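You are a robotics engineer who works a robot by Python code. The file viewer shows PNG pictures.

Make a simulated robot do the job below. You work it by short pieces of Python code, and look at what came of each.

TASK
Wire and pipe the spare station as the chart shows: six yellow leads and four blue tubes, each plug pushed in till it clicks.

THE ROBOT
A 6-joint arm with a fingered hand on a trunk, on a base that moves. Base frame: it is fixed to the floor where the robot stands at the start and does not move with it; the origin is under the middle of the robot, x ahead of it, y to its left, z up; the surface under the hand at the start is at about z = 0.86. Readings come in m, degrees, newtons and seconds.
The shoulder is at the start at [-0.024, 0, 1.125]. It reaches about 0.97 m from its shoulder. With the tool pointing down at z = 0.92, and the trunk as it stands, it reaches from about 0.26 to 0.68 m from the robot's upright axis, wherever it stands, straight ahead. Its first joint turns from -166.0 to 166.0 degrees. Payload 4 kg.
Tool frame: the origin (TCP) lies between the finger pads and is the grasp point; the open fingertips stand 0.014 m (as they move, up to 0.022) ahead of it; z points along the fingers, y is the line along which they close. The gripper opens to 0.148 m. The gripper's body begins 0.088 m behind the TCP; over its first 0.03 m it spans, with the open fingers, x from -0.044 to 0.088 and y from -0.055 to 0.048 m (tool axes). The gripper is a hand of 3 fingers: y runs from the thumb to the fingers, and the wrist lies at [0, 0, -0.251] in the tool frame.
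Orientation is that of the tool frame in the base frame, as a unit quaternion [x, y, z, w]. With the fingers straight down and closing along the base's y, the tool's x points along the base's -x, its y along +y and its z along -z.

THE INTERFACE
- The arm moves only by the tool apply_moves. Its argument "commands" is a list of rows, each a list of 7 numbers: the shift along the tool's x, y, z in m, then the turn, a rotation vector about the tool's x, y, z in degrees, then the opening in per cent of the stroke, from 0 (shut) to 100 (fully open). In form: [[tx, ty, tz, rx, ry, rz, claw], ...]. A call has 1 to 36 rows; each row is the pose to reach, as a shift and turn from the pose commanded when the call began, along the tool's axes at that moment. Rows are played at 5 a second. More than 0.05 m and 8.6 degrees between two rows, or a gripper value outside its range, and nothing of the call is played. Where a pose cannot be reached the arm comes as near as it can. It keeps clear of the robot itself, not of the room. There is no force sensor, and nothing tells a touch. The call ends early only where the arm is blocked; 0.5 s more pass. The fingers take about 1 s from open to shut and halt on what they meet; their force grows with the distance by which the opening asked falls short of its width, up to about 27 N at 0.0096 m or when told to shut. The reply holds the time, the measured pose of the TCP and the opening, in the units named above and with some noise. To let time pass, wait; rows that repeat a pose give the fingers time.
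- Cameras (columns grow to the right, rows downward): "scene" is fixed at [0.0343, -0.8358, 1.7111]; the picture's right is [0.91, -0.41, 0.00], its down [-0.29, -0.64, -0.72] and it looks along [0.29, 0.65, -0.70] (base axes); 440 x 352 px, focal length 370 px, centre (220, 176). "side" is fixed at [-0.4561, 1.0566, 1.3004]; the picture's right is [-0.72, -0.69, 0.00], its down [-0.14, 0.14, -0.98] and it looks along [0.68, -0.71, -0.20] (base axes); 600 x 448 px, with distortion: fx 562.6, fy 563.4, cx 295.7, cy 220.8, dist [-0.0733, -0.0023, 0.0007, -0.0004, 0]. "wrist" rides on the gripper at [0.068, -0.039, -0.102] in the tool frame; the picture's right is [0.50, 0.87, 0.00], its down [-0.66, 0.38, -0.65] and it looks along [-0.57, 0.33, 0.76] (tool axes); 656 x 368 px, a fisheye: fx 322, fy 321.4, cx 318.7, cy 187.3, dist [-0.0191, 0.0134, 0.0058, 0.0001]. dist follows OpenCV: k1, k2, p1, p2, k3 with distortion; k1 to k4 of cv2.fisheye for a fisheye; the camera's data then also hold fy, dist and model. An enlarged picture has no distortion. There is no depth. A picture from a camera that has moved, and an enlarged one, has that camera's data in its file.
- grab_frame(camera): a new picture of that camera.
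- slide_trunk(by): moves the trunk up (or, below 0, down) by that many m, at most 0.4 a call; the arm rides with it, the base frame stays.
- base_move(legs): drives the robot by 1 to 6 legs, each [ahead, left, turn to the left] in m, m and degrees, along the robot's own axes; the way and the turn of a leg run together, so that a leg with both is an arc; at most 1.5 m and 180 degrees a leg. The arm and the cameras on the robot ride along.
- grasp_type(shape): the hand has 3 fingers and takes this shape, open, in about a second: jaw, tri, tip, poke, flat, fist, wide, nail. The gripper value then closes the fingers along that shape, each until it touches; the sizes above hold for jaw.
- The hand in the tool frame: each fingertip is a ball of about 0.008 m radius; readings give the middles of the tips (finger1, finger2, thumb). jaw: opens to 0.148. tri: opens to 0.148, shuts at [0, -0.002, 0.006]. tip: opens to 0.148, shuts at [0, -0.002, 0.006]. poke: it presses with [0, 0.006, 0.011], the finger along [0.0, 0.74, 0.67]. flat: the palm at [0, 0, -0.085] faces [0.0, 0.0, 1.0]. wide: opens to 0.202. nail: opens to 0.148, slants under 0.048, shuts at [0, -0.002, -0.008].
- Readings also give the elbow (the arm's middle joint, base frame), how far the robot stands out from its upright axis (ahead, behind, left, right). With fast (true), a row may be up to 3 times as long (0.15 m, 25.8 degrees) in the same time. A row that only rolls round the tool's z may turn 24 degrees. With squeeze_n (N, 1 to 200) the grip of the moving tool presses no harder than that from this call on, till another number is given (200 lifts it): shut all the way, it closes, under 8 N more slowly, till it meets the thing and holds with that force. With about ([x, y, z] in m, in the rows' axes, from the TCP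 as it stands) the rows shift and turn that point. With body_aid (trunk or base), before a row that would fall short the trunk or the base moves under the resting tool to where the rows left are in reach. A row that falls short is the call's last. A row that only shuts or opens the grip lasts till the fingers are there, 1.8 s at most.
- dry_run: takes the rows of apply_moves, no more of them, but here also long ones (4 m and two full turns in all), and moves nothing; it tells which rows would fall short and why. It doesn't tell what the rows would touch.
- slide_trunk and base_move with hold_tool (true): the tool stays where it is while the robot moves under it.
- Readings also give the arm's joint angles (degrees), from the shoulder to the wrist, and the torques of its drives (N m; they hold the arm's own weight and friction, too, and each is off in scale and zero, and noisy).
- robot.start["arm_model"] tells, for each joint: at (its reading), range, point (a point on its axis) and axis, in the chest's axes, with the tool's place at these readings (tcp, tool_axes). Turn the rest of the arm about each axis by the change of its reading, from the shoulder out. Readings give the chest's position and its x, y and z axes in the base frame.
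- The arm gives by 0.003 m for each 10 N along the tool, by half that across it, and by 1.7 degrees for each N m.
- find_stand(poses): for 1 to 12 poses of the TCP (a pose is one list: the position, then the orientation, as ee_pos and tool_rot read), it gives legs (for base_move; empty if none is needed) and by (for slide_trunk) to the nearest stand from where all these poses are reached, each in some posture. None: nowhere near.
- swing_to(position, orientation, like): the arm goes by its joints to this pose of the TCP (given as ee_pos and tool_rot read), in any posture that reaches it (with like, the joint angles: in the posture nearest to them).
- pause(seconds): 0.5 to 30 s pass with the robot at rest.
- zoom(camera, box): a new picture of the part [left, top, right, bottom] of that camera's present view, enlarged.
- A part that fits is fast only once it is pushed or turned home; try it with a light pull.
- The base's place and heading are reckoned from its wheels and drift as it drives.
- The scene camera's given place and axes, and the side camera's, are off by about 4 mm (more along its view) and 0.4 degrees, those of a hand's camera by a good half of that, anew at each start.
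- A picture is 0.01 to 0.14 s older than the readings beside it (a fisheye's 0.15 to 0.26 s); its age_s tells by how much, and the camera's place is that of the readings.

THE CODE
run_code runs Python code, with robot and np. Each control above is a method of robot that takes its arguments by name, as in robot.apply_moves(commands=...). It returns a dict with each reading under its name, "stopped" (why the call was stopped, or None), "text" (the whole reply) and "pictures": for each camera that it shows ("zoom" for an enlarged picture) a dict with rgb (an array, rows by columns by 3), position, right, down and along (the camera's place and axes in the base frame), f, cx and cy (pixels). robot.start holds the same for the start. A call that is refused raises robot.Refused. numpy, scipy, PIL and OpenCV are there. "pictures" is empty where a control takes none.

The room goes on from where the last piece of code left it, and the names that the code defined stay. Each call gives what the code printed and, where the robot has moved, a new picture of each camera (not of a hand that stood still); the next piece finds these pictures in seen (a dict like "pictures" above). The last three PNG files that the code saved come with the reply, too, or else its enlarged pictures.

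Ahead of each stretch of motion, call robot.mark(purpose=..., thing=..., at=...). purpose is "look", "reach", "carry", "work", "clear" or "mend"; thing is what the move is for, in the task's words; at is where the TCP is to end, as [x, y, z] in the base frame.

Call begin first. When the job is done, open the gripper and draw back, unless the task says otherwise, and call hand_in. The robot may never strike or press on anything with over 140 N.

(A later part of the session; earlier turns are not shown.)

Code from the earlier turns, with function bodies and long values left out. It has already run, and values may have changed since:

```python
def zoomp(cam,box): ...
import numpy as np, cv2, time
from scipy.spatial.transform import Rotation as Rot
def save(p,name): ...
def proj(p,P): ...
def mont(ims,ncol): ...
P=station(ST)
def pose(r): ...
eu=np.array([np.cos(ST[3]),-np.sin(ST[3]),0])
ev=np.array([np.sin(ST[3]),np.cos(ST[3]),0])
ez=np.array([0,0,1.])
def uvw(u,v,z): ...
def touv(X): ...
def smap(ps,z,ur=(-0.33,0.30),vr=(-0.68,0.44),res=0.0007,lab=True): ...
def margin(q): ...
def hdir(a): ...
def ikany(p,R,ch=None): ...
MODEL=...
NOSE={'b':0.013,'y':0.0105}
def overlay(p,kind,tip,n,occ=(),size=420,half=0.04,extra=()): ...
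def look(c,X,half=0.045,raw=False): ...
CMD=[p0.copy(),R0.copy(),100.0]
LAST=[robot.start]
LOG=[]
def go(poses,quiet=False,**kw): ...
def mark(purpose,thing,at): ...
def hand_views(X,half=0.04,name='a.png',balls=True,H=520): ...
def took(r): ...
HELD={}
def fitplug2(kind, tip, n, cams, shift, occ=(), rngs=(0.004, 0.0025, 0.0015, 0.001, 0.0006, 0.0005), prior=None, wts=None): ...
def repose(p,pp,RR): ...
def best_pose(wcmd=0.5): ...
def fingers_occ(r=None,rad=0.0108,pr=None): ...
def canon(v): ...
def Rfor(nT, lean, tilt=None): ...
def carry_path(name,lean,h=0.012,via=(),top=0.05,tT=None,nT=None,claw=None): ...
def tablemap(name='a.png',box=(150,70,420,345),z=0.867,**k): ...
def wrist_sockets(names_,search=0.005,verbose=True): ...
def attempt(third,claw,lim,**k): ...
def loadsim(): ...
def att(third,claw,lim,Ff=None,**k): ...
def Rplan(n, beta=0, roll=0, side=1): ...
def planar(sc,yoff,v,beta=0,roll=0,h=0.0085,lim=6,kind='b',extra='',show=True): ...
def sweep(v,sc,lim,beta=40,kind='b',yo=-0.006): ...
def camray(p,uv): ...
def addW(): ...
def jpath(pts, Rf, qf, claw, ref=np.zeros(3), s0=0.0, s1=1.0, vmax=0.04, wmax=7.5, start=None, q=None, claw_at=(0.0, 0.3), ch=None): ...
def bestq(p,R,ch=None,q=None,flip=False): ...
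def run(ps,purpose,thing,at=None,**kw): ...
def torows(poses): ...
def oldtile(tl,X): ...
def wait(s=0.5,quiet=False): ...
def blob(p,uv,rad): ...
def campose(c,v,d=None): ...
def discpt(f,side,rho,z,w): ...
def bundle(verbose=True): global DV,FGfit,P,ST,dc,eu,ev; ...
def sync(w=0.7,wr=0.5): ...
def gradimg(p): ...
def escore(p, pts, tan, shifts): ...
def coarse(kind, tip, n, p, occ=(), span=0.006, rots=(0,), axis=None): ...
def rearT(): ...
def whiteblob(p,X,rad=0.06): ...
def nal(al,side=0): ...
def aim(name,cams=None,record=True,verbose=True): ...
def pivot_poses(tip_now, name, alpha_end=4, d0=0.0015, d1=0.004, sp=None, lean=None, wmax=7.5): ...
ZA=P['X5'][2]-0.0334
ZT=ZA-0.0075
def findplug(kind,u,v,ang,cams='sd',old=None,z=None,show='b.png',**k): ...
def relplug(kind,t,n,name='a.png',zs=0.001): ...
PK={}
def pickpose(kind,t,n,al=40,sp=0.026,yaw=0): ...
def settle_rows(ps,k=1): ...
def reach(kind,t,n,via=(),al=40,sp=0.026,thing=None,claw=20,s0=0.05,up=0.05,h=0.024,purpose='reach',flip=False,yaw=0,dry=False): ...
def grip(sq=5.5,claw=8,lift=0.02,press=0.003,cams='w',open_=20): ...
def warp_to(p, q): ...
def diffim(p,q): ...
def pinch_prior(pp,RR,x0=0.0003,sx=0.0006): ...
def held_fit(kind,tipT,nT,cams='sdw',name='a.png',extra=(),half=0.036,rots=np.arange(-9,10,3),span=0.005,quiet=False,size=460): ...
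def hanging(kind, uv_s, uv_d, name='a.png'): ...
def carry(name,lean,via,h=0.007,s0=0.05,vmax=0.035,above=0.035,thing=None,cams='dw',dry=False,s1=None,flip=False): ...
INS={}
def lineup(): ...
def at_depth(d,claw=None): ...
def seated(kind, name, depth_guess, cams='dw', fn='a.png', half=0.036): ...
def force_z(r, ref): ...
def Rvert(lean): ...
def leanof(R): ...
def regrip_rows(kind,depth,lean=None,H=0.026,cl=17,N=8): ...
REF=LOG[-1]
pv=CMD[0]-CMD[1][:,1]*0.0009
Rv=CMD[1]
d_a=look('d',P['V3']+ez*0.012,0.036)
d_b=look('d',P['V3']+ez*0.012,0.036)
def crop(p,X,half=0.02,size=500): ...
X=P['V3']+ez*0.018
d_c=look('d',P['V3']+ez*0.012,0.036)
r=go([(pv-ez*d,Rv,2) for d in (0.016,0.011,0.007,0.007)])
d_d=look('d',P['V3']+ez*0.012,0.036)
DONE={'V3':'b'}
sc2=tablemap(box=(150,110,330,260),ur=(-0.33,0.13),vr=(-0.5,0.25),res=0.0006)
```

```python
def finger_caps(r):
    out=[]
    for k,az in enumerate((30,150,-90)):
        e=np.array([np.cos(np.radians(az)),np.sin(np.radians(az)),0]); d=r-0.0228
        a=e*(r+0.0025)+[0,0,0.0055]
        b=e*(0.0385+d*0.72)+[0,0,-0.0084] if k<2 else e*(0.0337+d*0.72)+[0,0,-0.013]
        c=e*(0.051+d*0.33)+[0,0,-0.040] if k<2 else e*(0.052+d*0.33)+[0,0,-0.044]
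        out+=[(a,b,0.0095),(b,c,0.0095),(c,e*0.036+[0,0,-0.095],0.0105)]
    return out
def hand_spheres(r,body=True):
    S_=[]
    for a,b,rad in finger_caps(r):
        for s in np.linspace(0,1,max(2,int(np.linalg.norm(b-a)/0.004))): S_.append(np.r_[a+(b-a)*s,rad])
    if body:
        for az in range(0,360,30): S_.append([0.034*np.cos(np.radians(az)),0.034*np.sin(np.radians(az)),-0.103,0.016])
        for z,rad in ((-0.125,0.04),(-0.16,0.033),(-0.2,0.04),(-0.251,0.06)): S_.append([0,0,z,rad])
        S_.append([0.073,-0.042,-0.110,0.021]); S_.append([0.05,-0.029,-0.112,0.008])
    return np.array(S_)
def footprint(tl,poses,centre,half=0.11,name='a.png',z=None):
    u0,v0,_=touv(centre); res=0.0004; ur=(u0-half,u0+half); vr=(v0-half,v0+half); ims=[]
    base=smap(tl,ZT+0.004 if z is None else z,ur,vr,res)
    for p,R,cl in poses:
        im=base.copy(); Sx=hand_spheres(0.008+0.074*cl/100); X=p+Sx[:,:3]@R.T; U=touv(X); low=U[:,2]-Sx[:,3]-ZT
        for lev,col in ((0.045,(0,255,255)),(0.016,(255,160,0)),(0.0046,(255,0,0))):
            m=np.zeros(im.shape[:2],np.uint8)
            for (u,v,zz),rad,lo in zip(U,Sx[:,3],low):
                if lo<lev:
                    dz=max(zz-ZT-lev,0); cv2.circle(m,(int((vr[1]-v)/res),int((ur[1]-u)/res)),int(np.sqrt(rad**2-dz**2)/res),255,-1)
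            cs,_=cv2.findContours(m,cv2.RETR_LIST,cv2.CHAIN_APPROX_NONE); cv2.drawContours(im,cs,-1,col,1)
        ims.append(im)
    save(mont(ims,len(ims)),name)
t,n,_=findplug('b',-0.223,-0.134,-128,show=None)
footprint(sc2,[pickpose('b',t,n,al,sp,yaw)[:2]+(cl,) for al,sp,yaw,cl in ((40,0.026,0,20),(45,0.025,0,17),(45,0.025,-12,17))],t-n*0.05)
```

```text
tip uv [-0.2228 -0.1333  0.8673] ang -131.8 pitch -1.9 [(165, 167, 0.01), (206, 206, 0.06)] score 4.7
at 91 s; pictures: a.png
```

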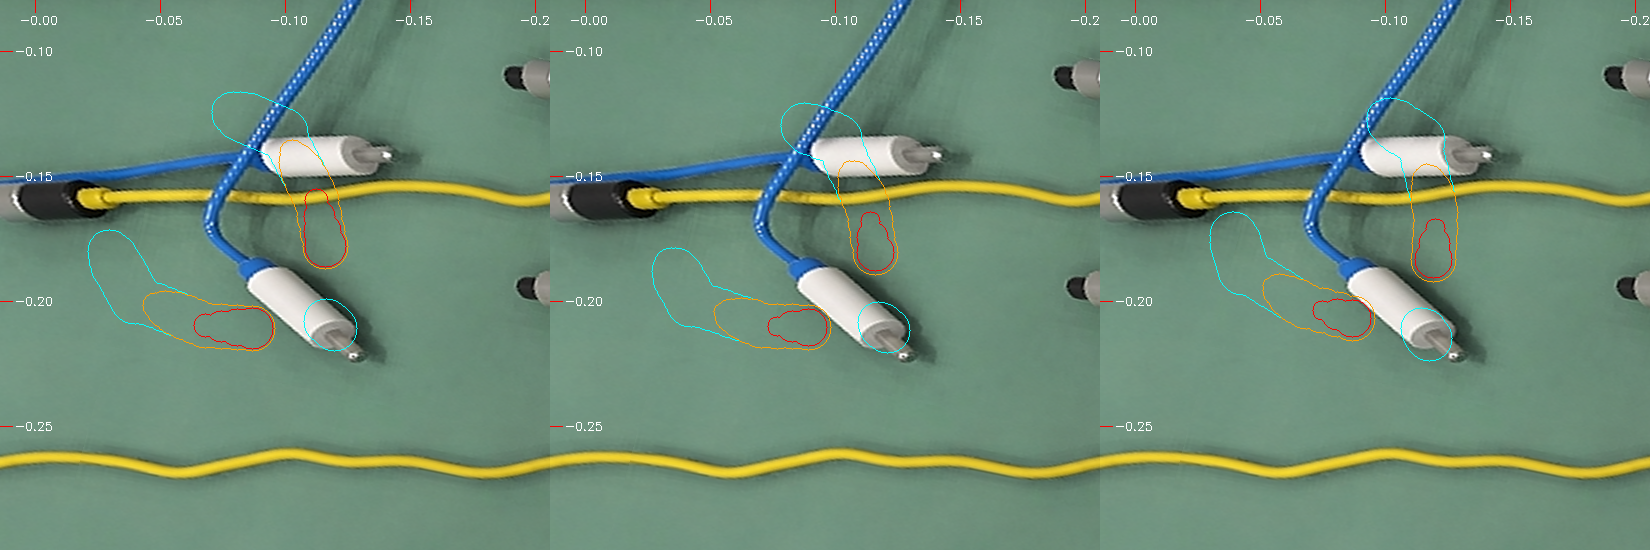

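```python
def release(thing,back=0.003,rise=0.05,cl=21):
    p,R=CMD[0].copy(),CMD[1].copy(); mark('clear',thing,p+ez*rise)
    return go([(p-ez*back,R,cl),(p-ez*(back-0.002),R,cl),(p+ez*0.012,R,cl),(p+ez*(rise*0.65),R,cl),(p+ez*rise,R,cl)],quiet=True)
release('blue tube plug in V3',rise=0.065)
r=reach('b',t,n,via=[uvw(-0.10,-0.16,1.02)],al=44,sp=0.025,claw=17,up=0)
```

```text
q [-16.  45.  88. -18.  84. -13.]
rows 10 margin 26 maxstep 7 err 0.0000 q end [-16.  45.  88. -18.  84. -13.] min|q6| 63
t 94.5 stop None uvz [-0.1952 -0.1005  0.905 ] err(world mm) [ 0.8  2.2 -0.5] rot [-0.11 -0.06 -0.22] gap 0.0251
  tips [[17.8, 10.3, 5.4], [-17.8, 9.9, 5.6], [0.8, -20.4, 6.3]] q [-16.5, 45.3, 0.0, 88.1, -17.6, 83.8, -12.4] tq [-0.99, -21.78, -0.13, -4.53, 0.02, 0.77, 0.03]
hand camera: shift uvz [ 2.1 -0.9 -0.4] ang -132.4 [(104, 114, 0.04)] score 4.2
at 95 s; pictures: scene, wrist, side, a.png
```

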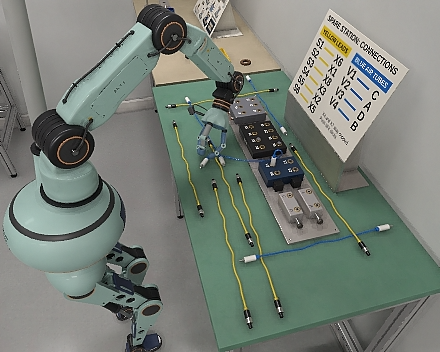

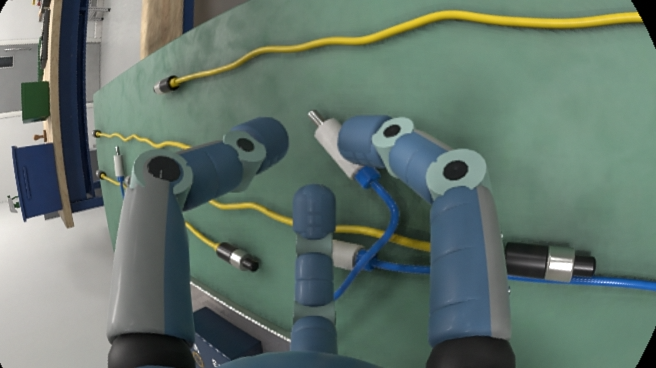

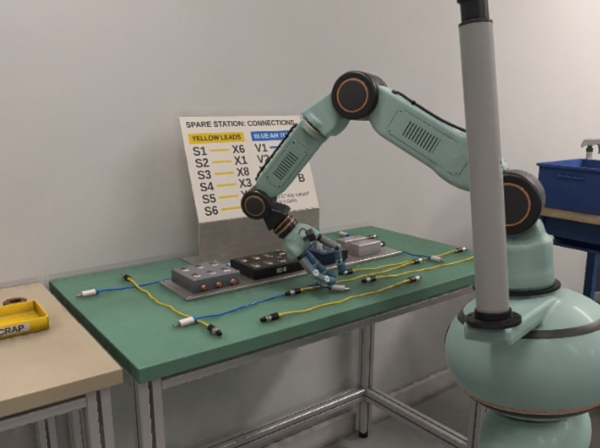

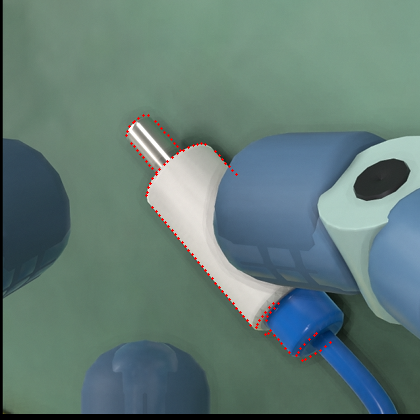

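```python
def grip(sq=5.5,claw=5,lift=0.0,press=0.003,cams='w',open_=None,name='b.png'):
    kind=PK['kind']; t=PK['t2']; n=PK['n2']; pg,R,pin,nh=pickpose(kind,t,n,PK['al'],PK['sp'],PK['yaw']); op=CMD[2] if open_ is None else open_
    ps=[(pg+ez*h,R,op) for h in (0.015,0.007,0.002)]+[(pg-ez*0.0005,R,op),(pg-ez*(press-0.0005),R,claw),(pg-ez*press,R,claw),(pg-ez*press,R,claw)]
    r=run(ps,PK['purpose'],PK['thing'],squeeze_n=sq)
    if r is None: return
    tT=R.T@(t-pg+ez*0.001); nT=R.T@n
    if lift:
        mark('carry',PK['thing'],pg+ez*lift); r=go([(pg+ez*lift*k,R,claw) for k in (0.05,0.35,0.7,0.95,1.0)])
    return held_fit(kind,tT,nT,cams=cams,name=name)
tT,nT=grip(lift=0.02)
```

```text
rows 7 margin 32 maxstep 1 err 0.0000 q end [-16.  48.  87. -18.  82. -12.] min|q6| 82
t 96.9 stop None uvz [-0.1986 -0.1064  0.8786] err(world mm) [-2.2  0.7  0.5] rot [-0.04 -0.29 -0.01] gap 0.014
  tips [[12.2, 4.2, 5.0], [-13.5, 5.4, 5.8], [0.5, -10.5, 3.3]] q [-15.8, 48.0, 0.0, 87.9, -17.7, 81.1, -11.8] tq [-0.84, -21.91, -0.62, -4.02, -0.19, 0.87, 0.0]
t 98.3 stop None uvz [-0.1966 -0.1075  0.9013] err(world mm) [-0.4 -0.8  0.2] rot [-0.04 -0.29 -0.01] gap 0.0133
  tips [[12.2, 4.2, 5.0], [-13.5, 5.4, 5.8], [0.1, -8.7, 3.6]] q [-15.8, 45.4, 0.0, 88.7, -17.7, 83.0, -12.4] tq [-1.14, -21.17, 0.31, -4.97, -0.17, 0.91, 0.04]
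tip [ -2.3 -18.6  33.6] alpha 41.0 side -3.7 tilt 86.9 sp 25.4 off [ 0.1 -1.5 -1.3] [(92, 108, 0.05)] score [3.5] shifts [[0.0, -0.0, 0.0]]
at 98 s; pictures: scene, wrist, side, b.png
```

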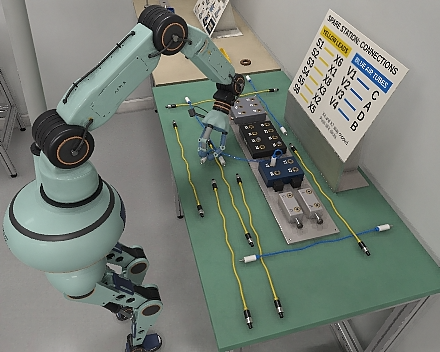

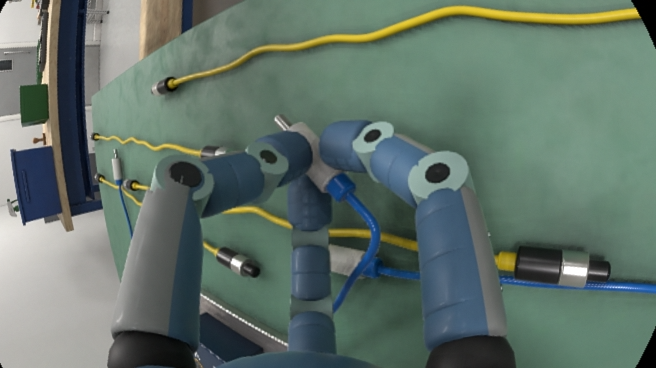

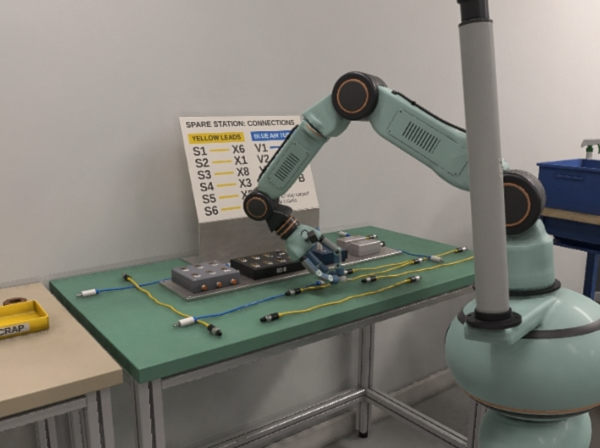

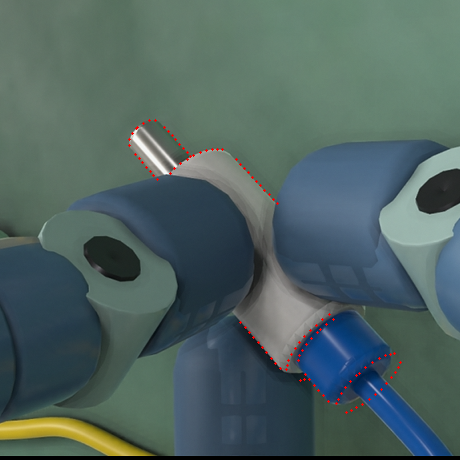

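```python
MODEL['b']=[(0.003,0.0,0.0133),(0.0075,0.0133,0.045),(0.0055,0.045,0.0524)]; NOSE['b']=0.0133
r=carry('D',238,[uvw(-0.175,-0.14,0.95),uvw(-0.12,-0.31,0.995)],s0=0.1)
```

```text
q [  44.   49.   71.   49.   72. -118.]
rows 19 margin 27 maxstep 8 err 0.0000 q end [  44.   49.   71.   49.   72. -118.] min|q6| 72
t 102.6 stop None uvz [-0.0045 -0.4238  0.9508] err(world mm) [-0.5  1.3 -0.4] rot [-0.02  0.09 -0.19] gap 0.0129
  tips [[12.2, 4.2, 5.0], [-13.5, 5.4, 5.8], [0.1, -8.7, 3.6]] q [44.4, 48.9, 0.0, 71.7, 48.6, 71.8, -118.5] tq [1.52, -23.43, -0.04, -6.22, 0.63, 0.38, -0.01]
tip [ -2.7 -18.4  34. ] alpha 41.3 side -3.9 tilt 0.5 sp 25.3 off [-0.1 -1.  -0.9] [(119, 119, 0.01), (100, 107, 0.1)] score [3.0, 4.2] shifts [[0.6, 0.4, 0.0], [0.0, -0.0, -0.0]]
[('d', 0.77, [0.1, 0.1, -0.0], [0.8, 1.1, 6.8]), ('w', 0.93, [0.1, -0.0, 0.1], [0.1, 0.9, 6.5])]
tip - socket (u,v,z mm) [0.42 1.12 6.52] sd [0.16 0.13 0.13]
at 103 s; pictures: scene, wrist, side, a.png
```

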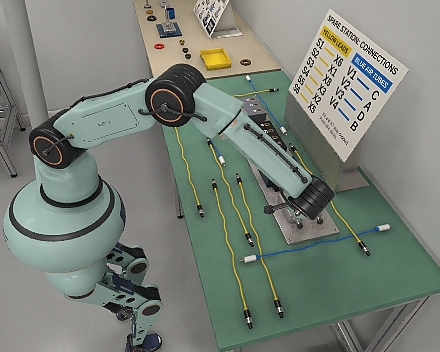

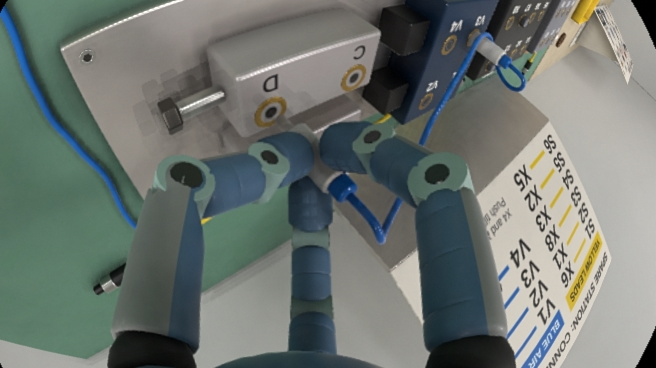

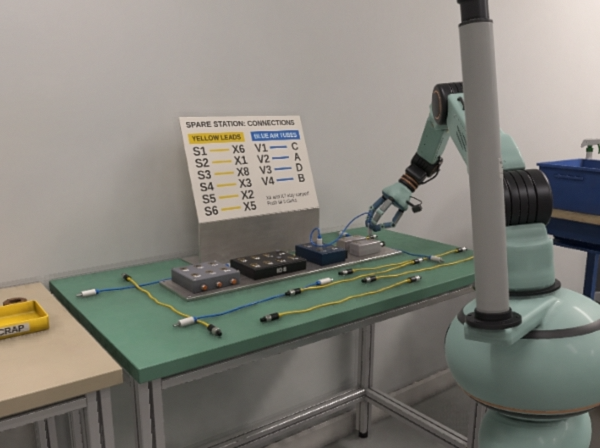

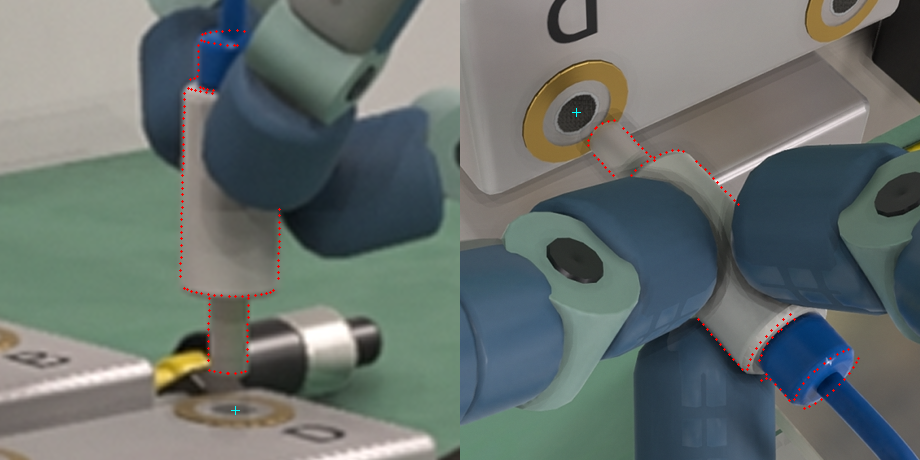

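```python
def what(kind): return 'blue tube plug' if kind=='b' else 'yellow lead plug'
def start_in(dmax=0.006,cams='dw'):
    global REF
    kind=HELD['kind']; name=HELD['name']; lineup(); REF=LOG[-1]; h=HELD['e'][2]
    ds=[-min(0.004,h*0.6),-0.0018,-0.0003,0.0015,dmax*0.65,dmax,dmax]
    r=run([at_depth(d) for d in ds],'work',what(kind)+' into '+name)
    if r is None: return
    print('force',force_z(r,REF)); held_fit(kind,INS['tip'],INS['n'],cams=cams,extra=[P[name]],rots=(-3,0,3),span=0.004); e=aim(name); INS['e']=e
    return e
e=start_in()
```

```text
rows 7 margin 43 maxstep 1 err 0.0000 q end [  45.   51.   71.   49.   72. -119.] min|q6| 72
t 104.7 stop None uvz [-0.0057 -0.4271  0.9399] err(world mm) [-1.4 -0.7  1.4] rot [-0.17 -0.32 -0.15] gap 0.0124
  tips [[12.2, 4.2, 5.0], [-14.1, 7.0, 6.1], [0.0, -8.2, 3.0]] q [44.7, 50.2, 0.0, 71.3, 49.2, 71.7, -119.6] tq [1.73, -21.45, 0.06, -5.73, 0.09, 0.14, 0.08]
force [0.1 0.2 3.3]
tip [ -3.1 -17.1  33.9] alpha 40.4 side -4.8 tilt 1.4 sp 24.3 off [ 0.  -0.8 -0.7] [(122, 123, 0.02), (99, 104, 0.09)] score [3.1, 3.9] shifts [[0.7, 0.0, 1.1], [0.0, -0.0, 0.0]]
[('d', 0.69, [0.1, 0.1, -0.1], [0.8, -0.6, -3.0]), ('w', 0.56, [-0.7, -0.7, -1.2], [0.9, 0.2, -3.0])]
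tip - socket (u,v,z mm) [ 0.83 -0.42 -3.01] sd [0.56 0.75 0.26]
at 105 s; pictures: scene, wrist, side, a.png
```

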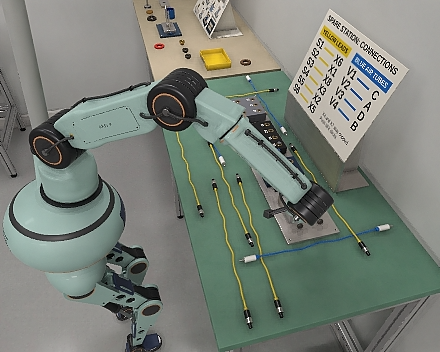

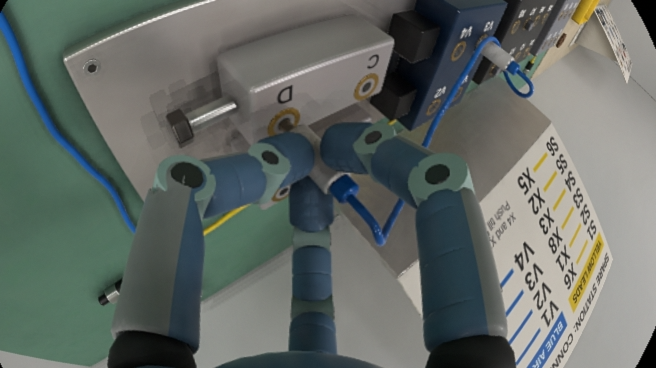

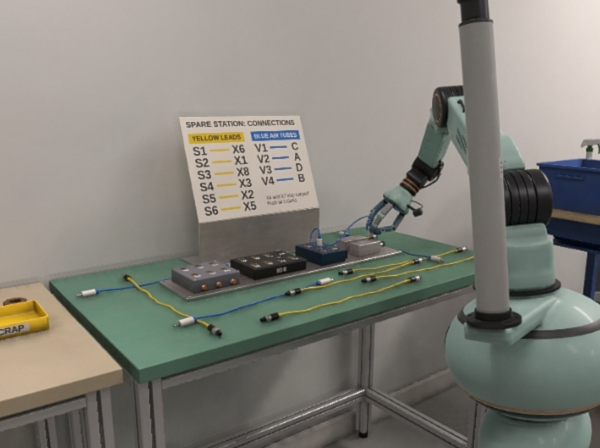

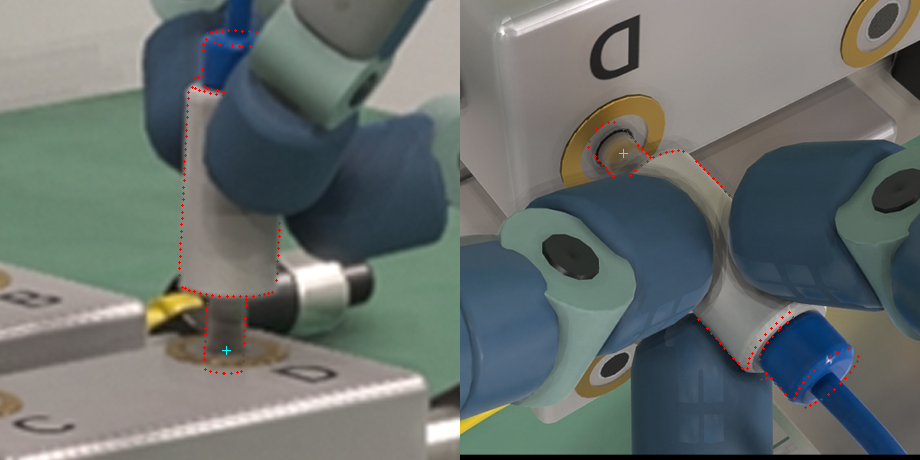

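```python
def stand_fit(kind,name,depth,cams='sdw',fn='a.png',size=420):
    # pose of a plug that stands in a socket; the fixed cameras carry the map, the hand camera may shift
    pp,RR=best_pose(0.6); occ=fingers_occ(pr=(pp,RR)); tip=P[name]-ez*depth; n=-ez
    ps=[look(c,P[name]+ez*0.015,0.036) for c in cams]; ps=[repose(p,pp,RR) if c=='w' else p for c,p in zip(cams,ps)]
    occ=occ+[(P[name]-ez*0.0052,P[name]-ez*0.03,0.0052)]
    def pr(t2,n2):
        X=t2+n2*(P[name][2]-0.002-t2[2])/n2[2]; return np.r_[(X-P[name])[:2]/0.0003,(t2[2]-tip[2])/0.01]
    t2,n2,sh,q=fitplug2(kind,tip,n,ps,[0.0012 if c=='w' else 0.0001 for c in cams],occ=occ,rngs=(0.0025,0.0015,0.001,0.0006,0.0004),prior=pr)
    print('depth %.2f'%((P[name][2]-t2[2])*1000),'top leans (u,v deg)',np.degrees([-n2@eu,-n2@ev]).round(1),q,(sh*1000).round(1).tolist())
    if fn: save(mont([overlay(p,kind,t2+s,n2,occ,size=size,half=0.034,extra=[P[name]]) for p,s in zip(ps,sh)],len(ps)),fn)
    return P[name][2]-t2[2],n2
def chuck(lean=None,cams='dw',N=8,H=0.026):
    kind=HELD['kind']; name=HELD['name']; d=float(np.clip(-INS['e'][2],0.002,0.008)); ps=regrip_rows(kind,d,lean=lean,N=N,H=H)
    r=run(ps,'work',what(kind)+' in '+name)
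    if r is None: return
    INS['ref']=LOG[-1]; r=go([(CMD[0],CMD[1],2)]*2,squeeze_n=20)
    return stand_fit(kind,name,d-0.0005,cams=cams)
d,nn=chuck(240)
```

```text
g0 [-0.   7.2  5. ]
rows 9 margin 43 maxstep 7 err 0.0000 q end [ 29.  42.  72.   4.  59. -82.] min|q6| 59
t 107.4 stop None uvz [-8.000e-04 -4.186e-01  9.486e-01] err(world mm) [-0.7  0.1  0.6] rot [0.15 0.07 0.04] gap 0.0273
  tips [[18.2, 10.9, 5.9], [-18.6, 11.0, 4.7], [-0.5, -20.9, 5.6]] q [29.0, 42.1, 0.0, 72.0, 4.1, 59.4, -81.7] tq [0.94, -22.42, 0.0, -6.81, -0.09, 0.15, 0.06]
t 109.1 stop None uvz [-0.0019 -0.4178  0.9486] err(world mm) [-1.7  1.1  0.6] rot [0.15 0.07 0.04] gap 0.0127
  tips [[11.0, 5.0, 4.6], [-11.6, 5.9, 4.6], [-0.1, -11.2, 3.8]] q [29.0, 42.1, 0.0, 72.1, 4.2, 59.4, -81.7] tq [0.98, -23.25, -0.28, -7.3, -0.11, 0.05, 0.06]
depth 2.79 top leans (u,v deg) [-0.1 -0.1] [(73, 74, 0.01), (69, 77, 0.1)] [[0.0, 0.0, 0.0], [0.6, 0.6, -0.1]]
at 109 s; pictures: scene, wrist, side, a.png
```

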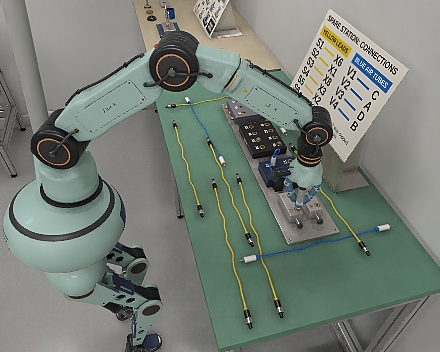

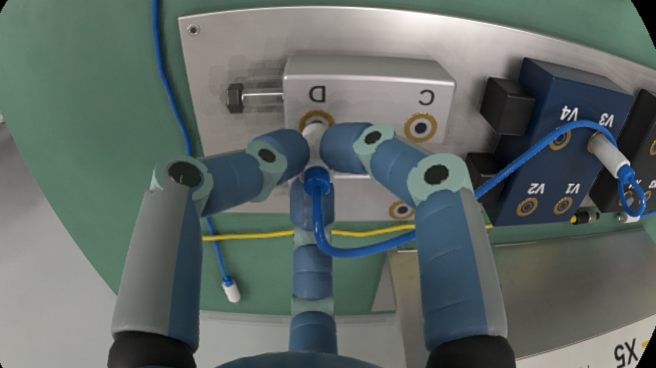

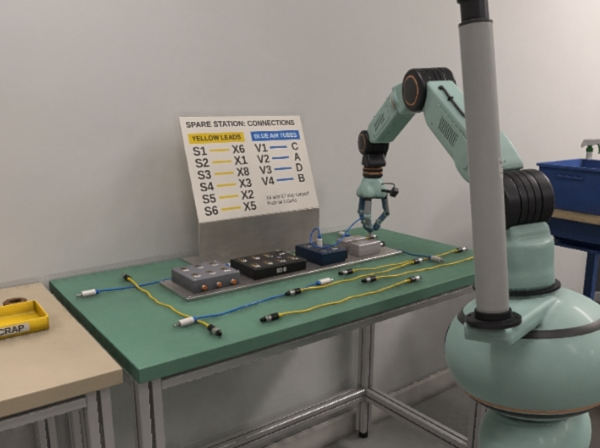

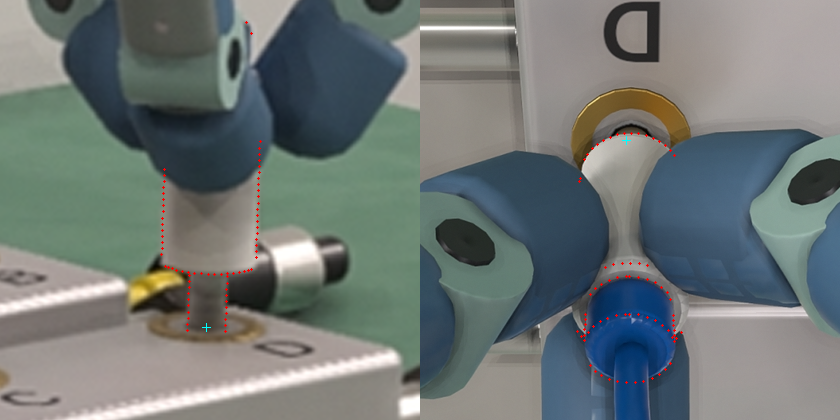

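```python
def press(d,nn=None,extra=0.0103,cams='dw',pull=0.0035):
    kind=HELD['kind']; name=HELD['name']; pv=CMD[0].copy(); Rv=CMD[1].copy(); travel=NOSE[kind]-d
    if nn is not None: pv=pv+np.clip(nn*[1,1,0]*0.03*0.7,-0.0015,0.0015)
    D_=travel+extra; mark('work',what(kind)+' into '+name,pv-ez*travel); z0=pose(LAST[0])[0][2]
    r=go([(pv-ez*D_*k,Rv,2) for k in (0.08,0.25,0.45,0.65,0.83,0.95,1.0)]); print('push force',force_z(r,INS['ref']),'hand moved %.1f'%((z0-r['ee_pos'][2])*1000))
    X=P[name]+ez*0.016; a={c:look(c,X,0.036) for c in cams if c!='w'}; d1,_=stand_fit(kind,name,NOSE[kind],cams=cams,fn=None)
    neutral=travel+0.0003; r=go([(pv-ez*x,Rv,2) for x in (neutral+0.005,neutral,neutral-pull,neutral-pull)]); print('pull force',force_z(r,INS['ref']))
    b={c:look(c,X,0.036) for c in a}; d2,_=stand_fit(kind,name,NOSE[kind],cams=cams,fn=None)
    save(mont([crop(x[c],X,0.03,380) for c in a for x in (a,b)],2*len(a)),'a.png'); INS.update(pv=pv,Rv=Rv); return d1,d2
press(d,nn,cams='sdw')
```

```text
t 110.7 stop None uvz [-0.0017 -0.4194  0.935 ] err(world mm) [-1.7 -0.6  7.8] rot [-0.18 -0.18  0.04] gap 0.0135
  tips [[11.0, 5.0, 4.6], [-12.0, 6.1, 3.9], [-0.2, -9.2, 4.4]] q [28.9, 43.1, 0.0, 72.4, 4.2, 57.8, -81.7] tq [-1.08, -13.08, -0.16, -1.24, 0.32, -0.03, 0.1]
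push force [-1.4 -1.5 16.6] hand moved 13.6
depth 14.14 top leans (u,v deg) [-0.5  1.4] [(51, 51, 0.02), (77, 89, 0.1)] [[0.0, -0.0, 0.0], [0.0, 0.0, 0.0], [-1.4, 0.4, -0.8]]
t 111.8 stop None uvz [-9.000e-04 -4.196e-01  9.390e-01] err(world mm) [-1.  -0.9 -1.7] rot [ 0.08  0.22 -0.06] gap 0.0126
  tips [[11.0, 5.0, 4.6], [-11.3, 5.8, 5.6], [-0.2, -9.2, 4.4]] q [28.9, 42.8, 0.0, 72.3, 4.2, 58.5, -81.7] tq [1.21, -28.32, -0.13, -10.3, -0.11, -0.18, 0.04]
pull force [-1.2  0.7 -9.2]
depth 12.78 top leans (u,v deg) [ 2.5 -0.1] [(22, 22, 0.03), (52, 54, 0.05), (65, 70, 0.09)] [[-0.0, 0.0, -0.0], [-0.0, -0.0, 0.0], [-0.5, 0.4, 0.1]]
at 112 s; pictures: scene, wrist, side, a.png
```

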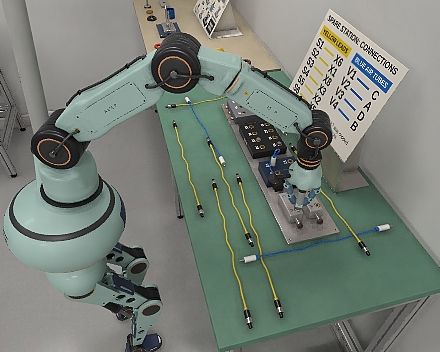

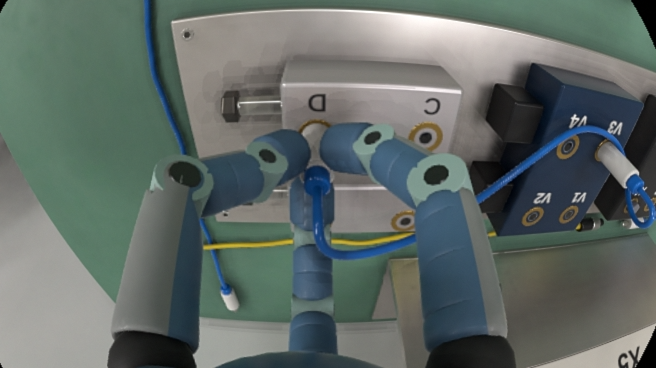

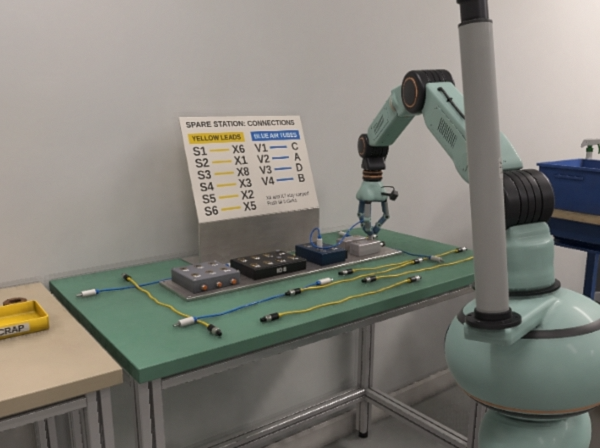

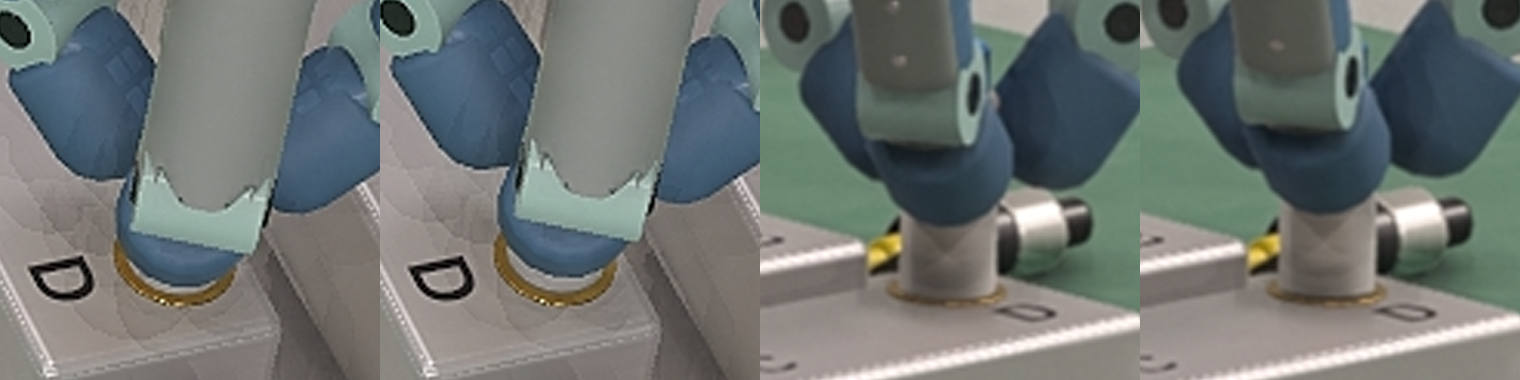

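```python
DONE['D']='b'
release('blue tube plug in D',rise=0.075)
t,n,_=findplug('b',-0.1843,0.3125,95)
sc3=tablemap()
```

```text
tip uv [-0.1851  0.313   0.8676] ang 96.5 pitch 0.3 [(161, 163, 0.01), (168, 171, 0.08)] score 4.7
at 113 s; pictures: scene, wrist, side, b.png, a.png
```

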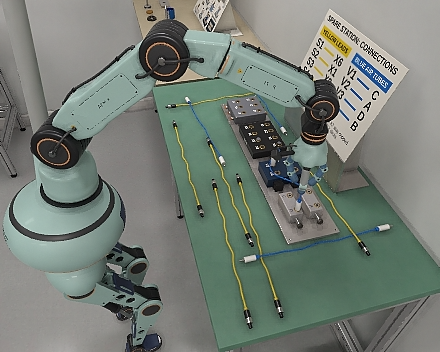

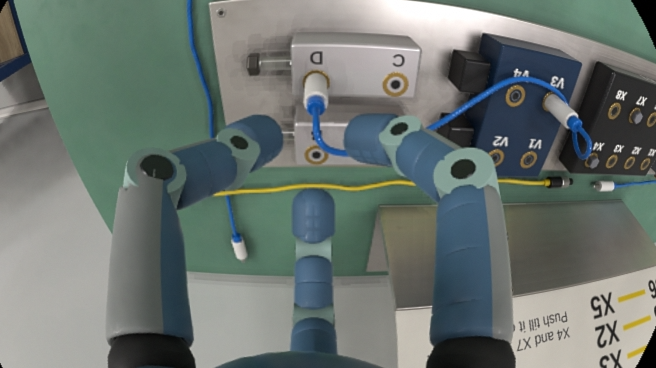

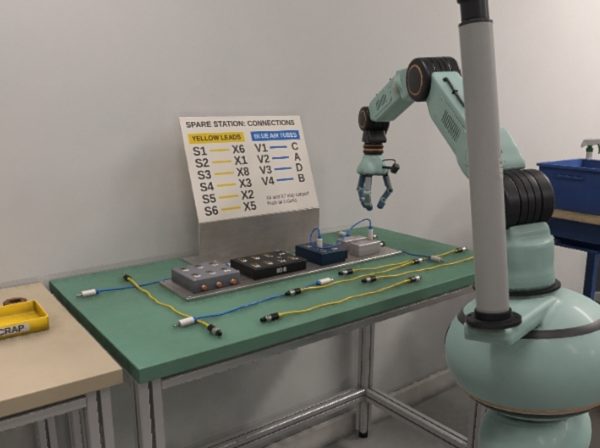

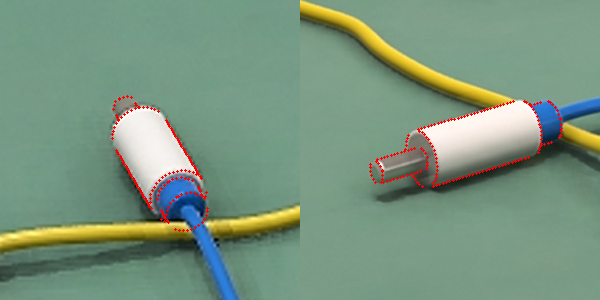

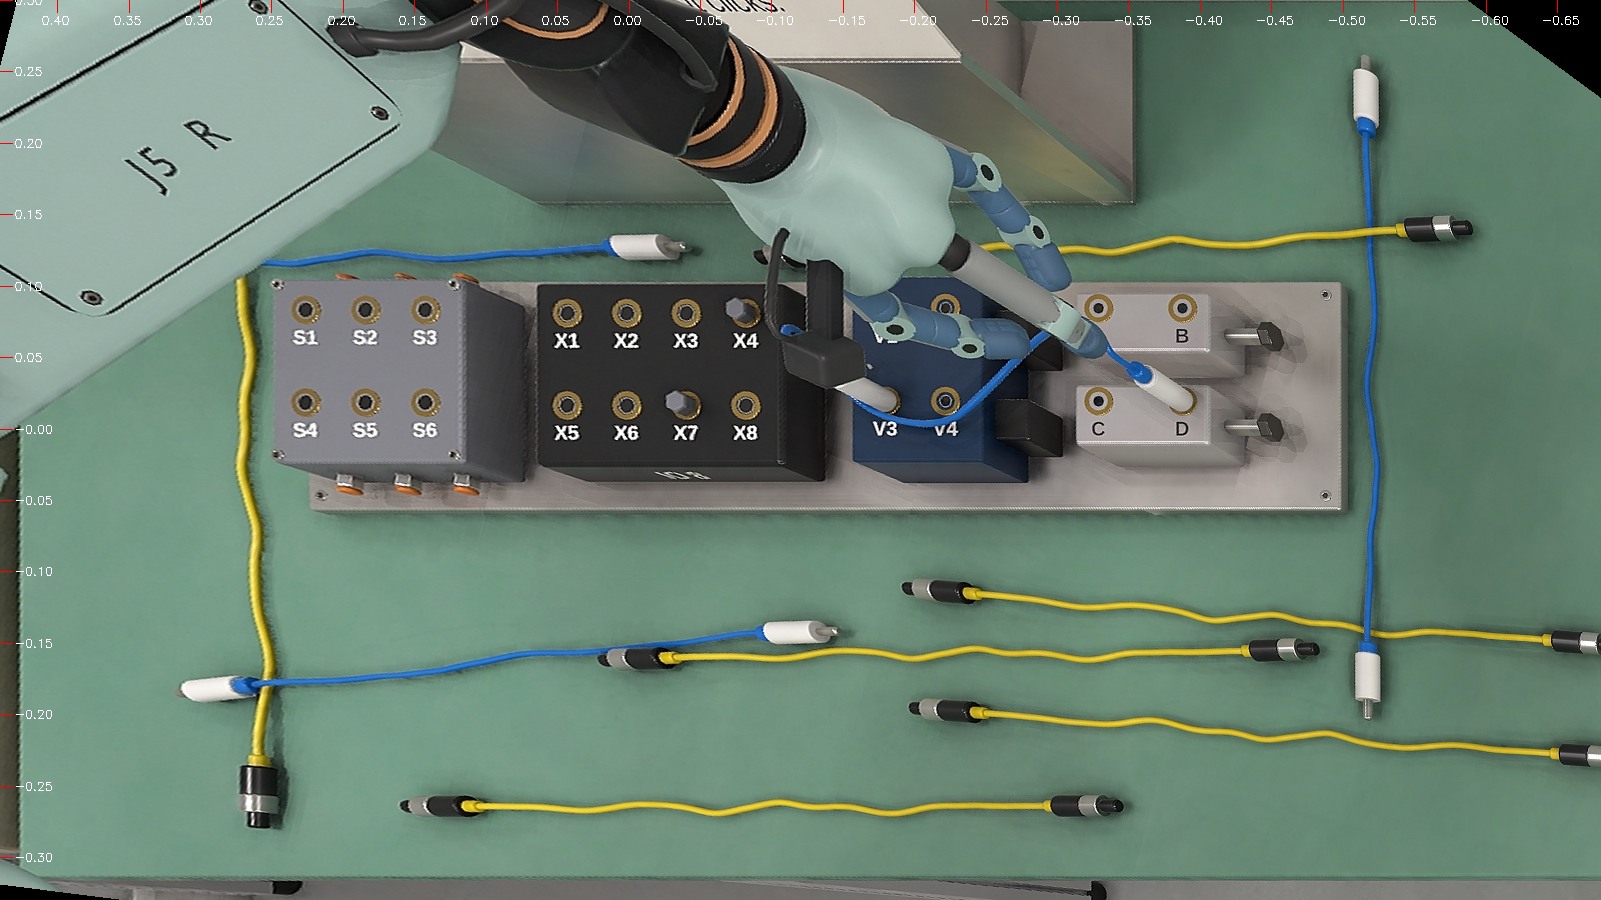

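```python
def pl(p,R): return [float(x) for x in np.r_[p,Rot.from_matrix(R).as_quat()]]
far={'Y5R':('y',0.140,-0.59,-88),'B3L':('b',0.119,0.42,90),'Y6F':('y',0.217,0.272,0),'Y6N':('y',-0.28,0.257,180),'B4N':('b',-0.203,-0.517,180),'B4F':('b',0.26,-0.517,0),'Y3R':('y',-0.23,-0.695,-92),'Y2R':('y',-0.155,-0.488,-90),'Y1R':('y',-0.264,-0.346,-90),'Y1L':('y',-0.264,0.157,90)}
for nm,(k,u,v,a) in far.items():
    pg,R,pin,nh=pickpose(k,uvw(u,v,ZA),hdir(a),44)
    r=robot.find_stand(poses=[pl(pg,R),pl(pg+ez*0.05,R)]); print(nm,r['text'].replace('\n',' | '),[(q.round(0).tolist(),round(margin(q))) for q in ikany(pg,R) if margin(q)>0])
a=zoomp('scene',[0,150,220,352]); b=zoomp('side',[200,150,600,448]); save(mont([a['rgb'],b['rgb']],2),'a.png')
```

```text
Y5R legs: [[0.15, -0.15, 0.0]] | by: -0.1 []
B3L legs: [[0.225, 0.15, 0.0]] | by: -0.1 []
Y6F legs: [[0.15, 0.15, 0.0]] | by: 0.0 []
Y6N legs: [[0.15, 0.075, 0.0]] | by: 0.0 [([-33.0, 72.0, 35.0, 26.0, 101.0, 40.0], 14), ([-33.0, 72.0, 35.0, -154.0, -101.0, -140.0], 10)]
B4N legs: [[0.075, -0.075, 0.0]] | by: 0.0 [([35.0, 65.0, 53.0, -15.0, 98.0, -24.0], 17)]
B4F legs: [[0.075, -0.15, 0.0]] | by: 0.0 [([35.0, 70.0, 40.0, 49.0, 28.0, 119.0], 38), ([35.0, 70.0, 40.0, -131.0, -28.0, -61.0], 33)]
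Y3R legs: [] | by: 0.0 [([44.0, 40.0, 114.0, -100.0, 33.0, -28.0], 33), ([44.0, 40.0, 114.0, 80.0, -33.0, 152.0], 20)]
Y2R legs: [] | by: 0.0 [([16.0, 37.0, 117.0, -77.0, 45.0, -27.0], 30), ([16.0, 37.0, 117.0, 103.0, -45.0, 153.0], 19)]
Y1R legs: [] | by: 0.0 [([-5.0, 31.0, 136.0, -71.0, 48.0, -7.0], 11)]
Y1L legs: [] | by: 0.0 [([-16.0, 32.0, 131.0, 107.0, 41.0, 12.0], 16), ([-16.0, 32.0, 131.0, -73.0, -41.0, -168.0], 4)]
at 113 s; pictures: scene, wrist, side, a.png
```

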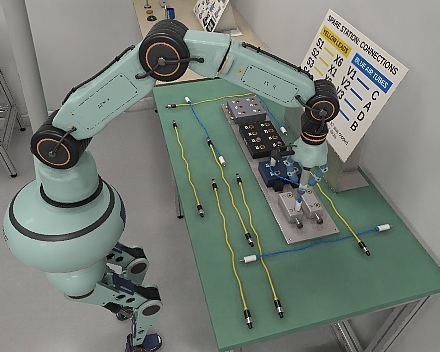

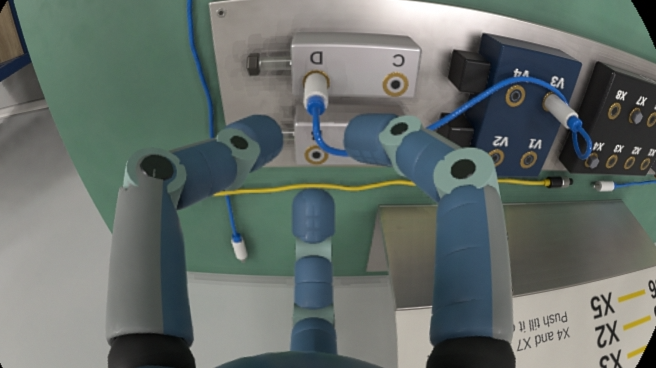

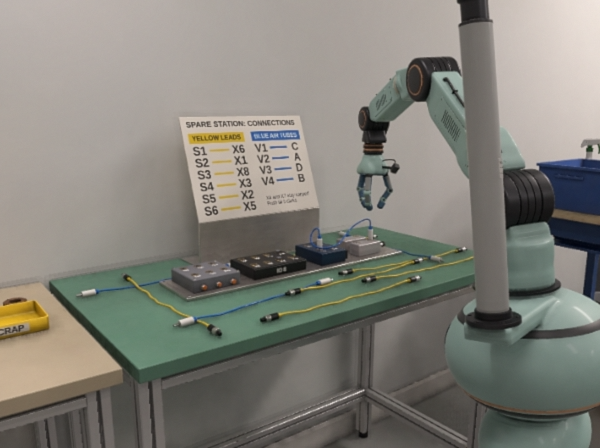

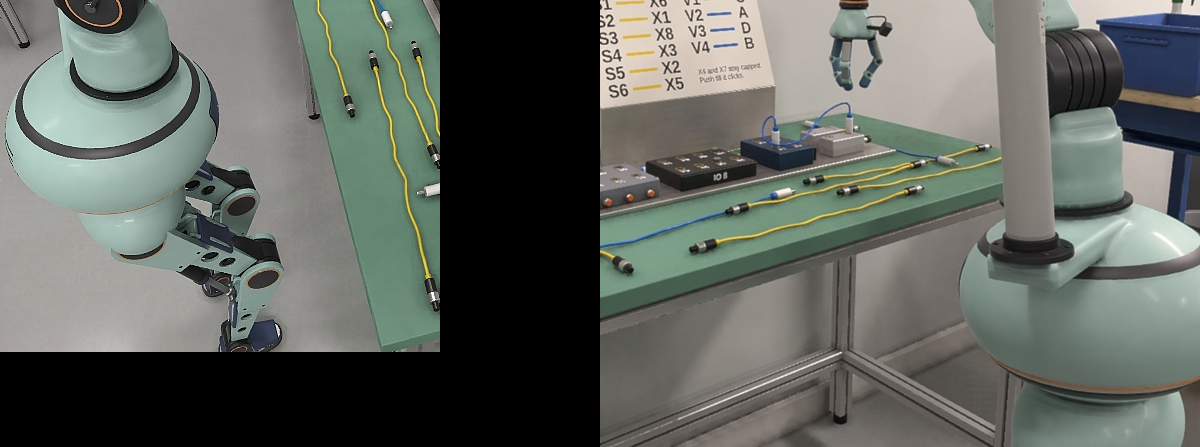

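```python
footprint(sc3,[pickpose('b',t,n,al,sp,yaw)[:2]+(cl,) for al,sp,yaw,cl in ((44,0.025,0,17),(48,0.022,0,17),(52,0.023,0,17))],t-n*0.05,half=0.09)
```

```text
at 113 s; pictures: a.png
```

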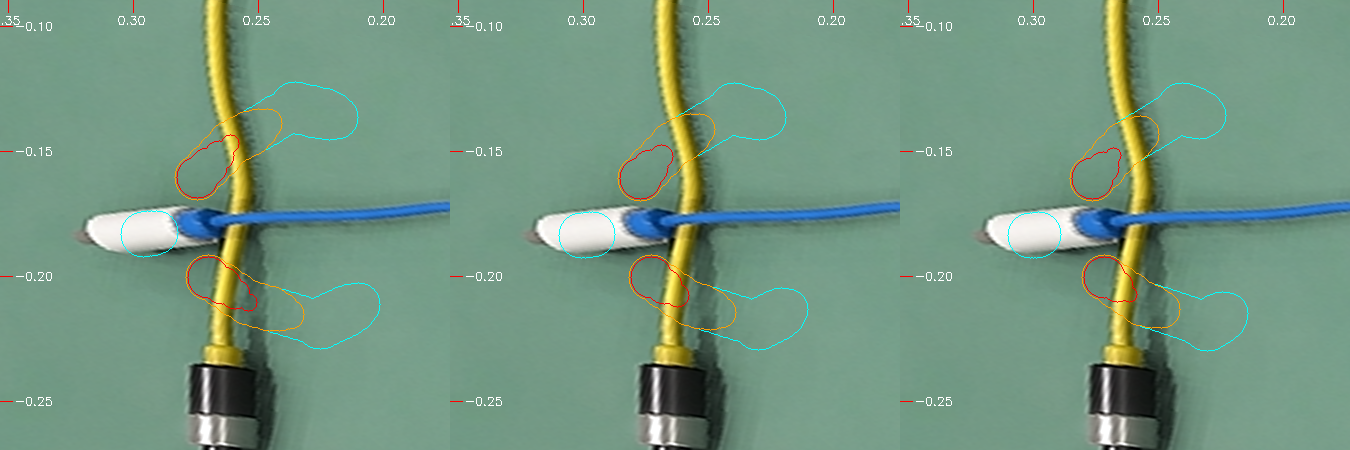

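```python
r=reach('b',t,n,via=[uvw(-0.10,-0.15,1.06),uvw(-0.17,0.15,1.0)],al=45,sp=0.012,claw=18,up=0)
```

```text
q [-28.  42.  96.  77.  35.  54.]
rows 25 margin 34 maxstep 8 err 0.0000 q end [-28.  42.  96.  77.  35.  54.] min|q6| 35
t 118.8 stop None uvz [-0.1812  0.2841  0.9038] err(world mm) [ 0.5 -1.3 -0.6] rot [-0.08  0.01 -0.06] gap 0.0269
  tips [[17.2, 10.7, 6.1], [-17.4, 10.6, 6.3], [-0.2, -20.9, 5.4]] q [-27.8, 42.1, 0.0, 96.3, 76.7, 35.4, 53.8] tq [-2.2, -21.22, -0.37, -4.99, 0.42, 0.4, 0.0]
hand camera: shift uvz [0.3 1.  1.3] ang 96.1 [(103, 108, 0.01)] score 4.6
at 119 s; pictures: scene, wrist, side, a.png
```

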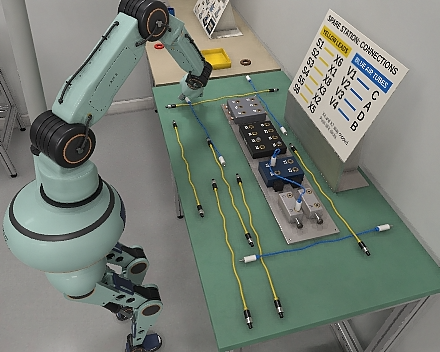

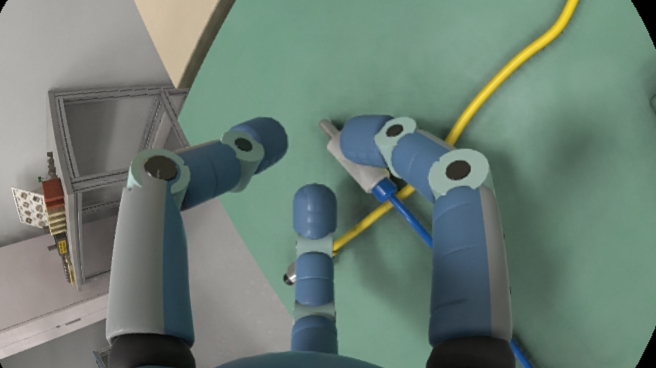

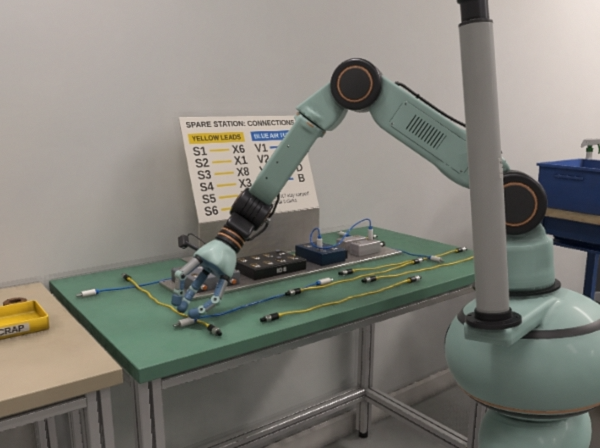

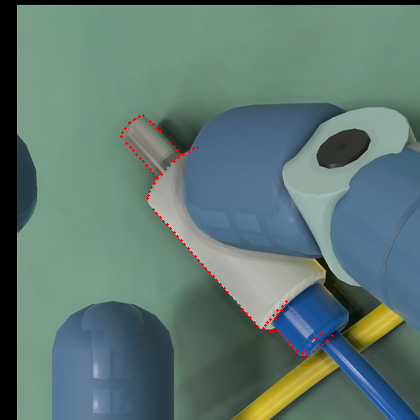

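```python
def at_plug(sp,h=0.0,side=0.0,cl=None,al=None):
    pg,R,pin,nh=pickpose(PK['kind'],PK['t2'],PK['n2'],al or PK['al'],sp,PK['yaw']); return (pg+ez*h+np.cross(ez,nh)*side,R,CMD[2] if cl is None else cl)
ps=[at_plug(0.012,0.014),at_plug(0.012,0.005),at_plug(0.013,0.0003),at_plug(0.018,0),at_plug(0.024,0),at_plug(0.027,0),at_plug(0.0255,-0.0005),at_plug(0.0255,-0.0005)]
r=run(ps,'reach','blue tube plug'); PK['sp']=0.0255
PK['t2'],PK['n2']=relplug('b',PK['t2'],PK['n2'],name='b.png'); V=hand_views(CMD[0],0.045,balls=False)
```

```text
rows 8 margin 50 maxstep 2 err 0.0000 q end [-27.  44.  97.  81.  35.  49.] min|q6| 35
t 120.9 stop None uvz [-0.1806  0.2752  0.883 ] err(world mm) [-0.4 -1.7  1.9] rot [-0.19 -0.13 -0.14] gap 0.0269
  tips [[17.2, 10.7, 6.1], [-17.4, 10.6, 6.3], [-0.2, -20.9, 5.4]] q [-27.0, 44.0, 0.0, 97.0, 80.3, 35.1, 49.1] tq [-2.46, -21.06, 0.3, -5.04, 0.24, 0.43, 0.08]
hand camera: shift uvz [-1.9  0.1 -2. ] ang 97.2 [(166, 172, 0.06)] score 3.4
at 121 s; pictures: scene, wrist, side, b.png, a.png
```

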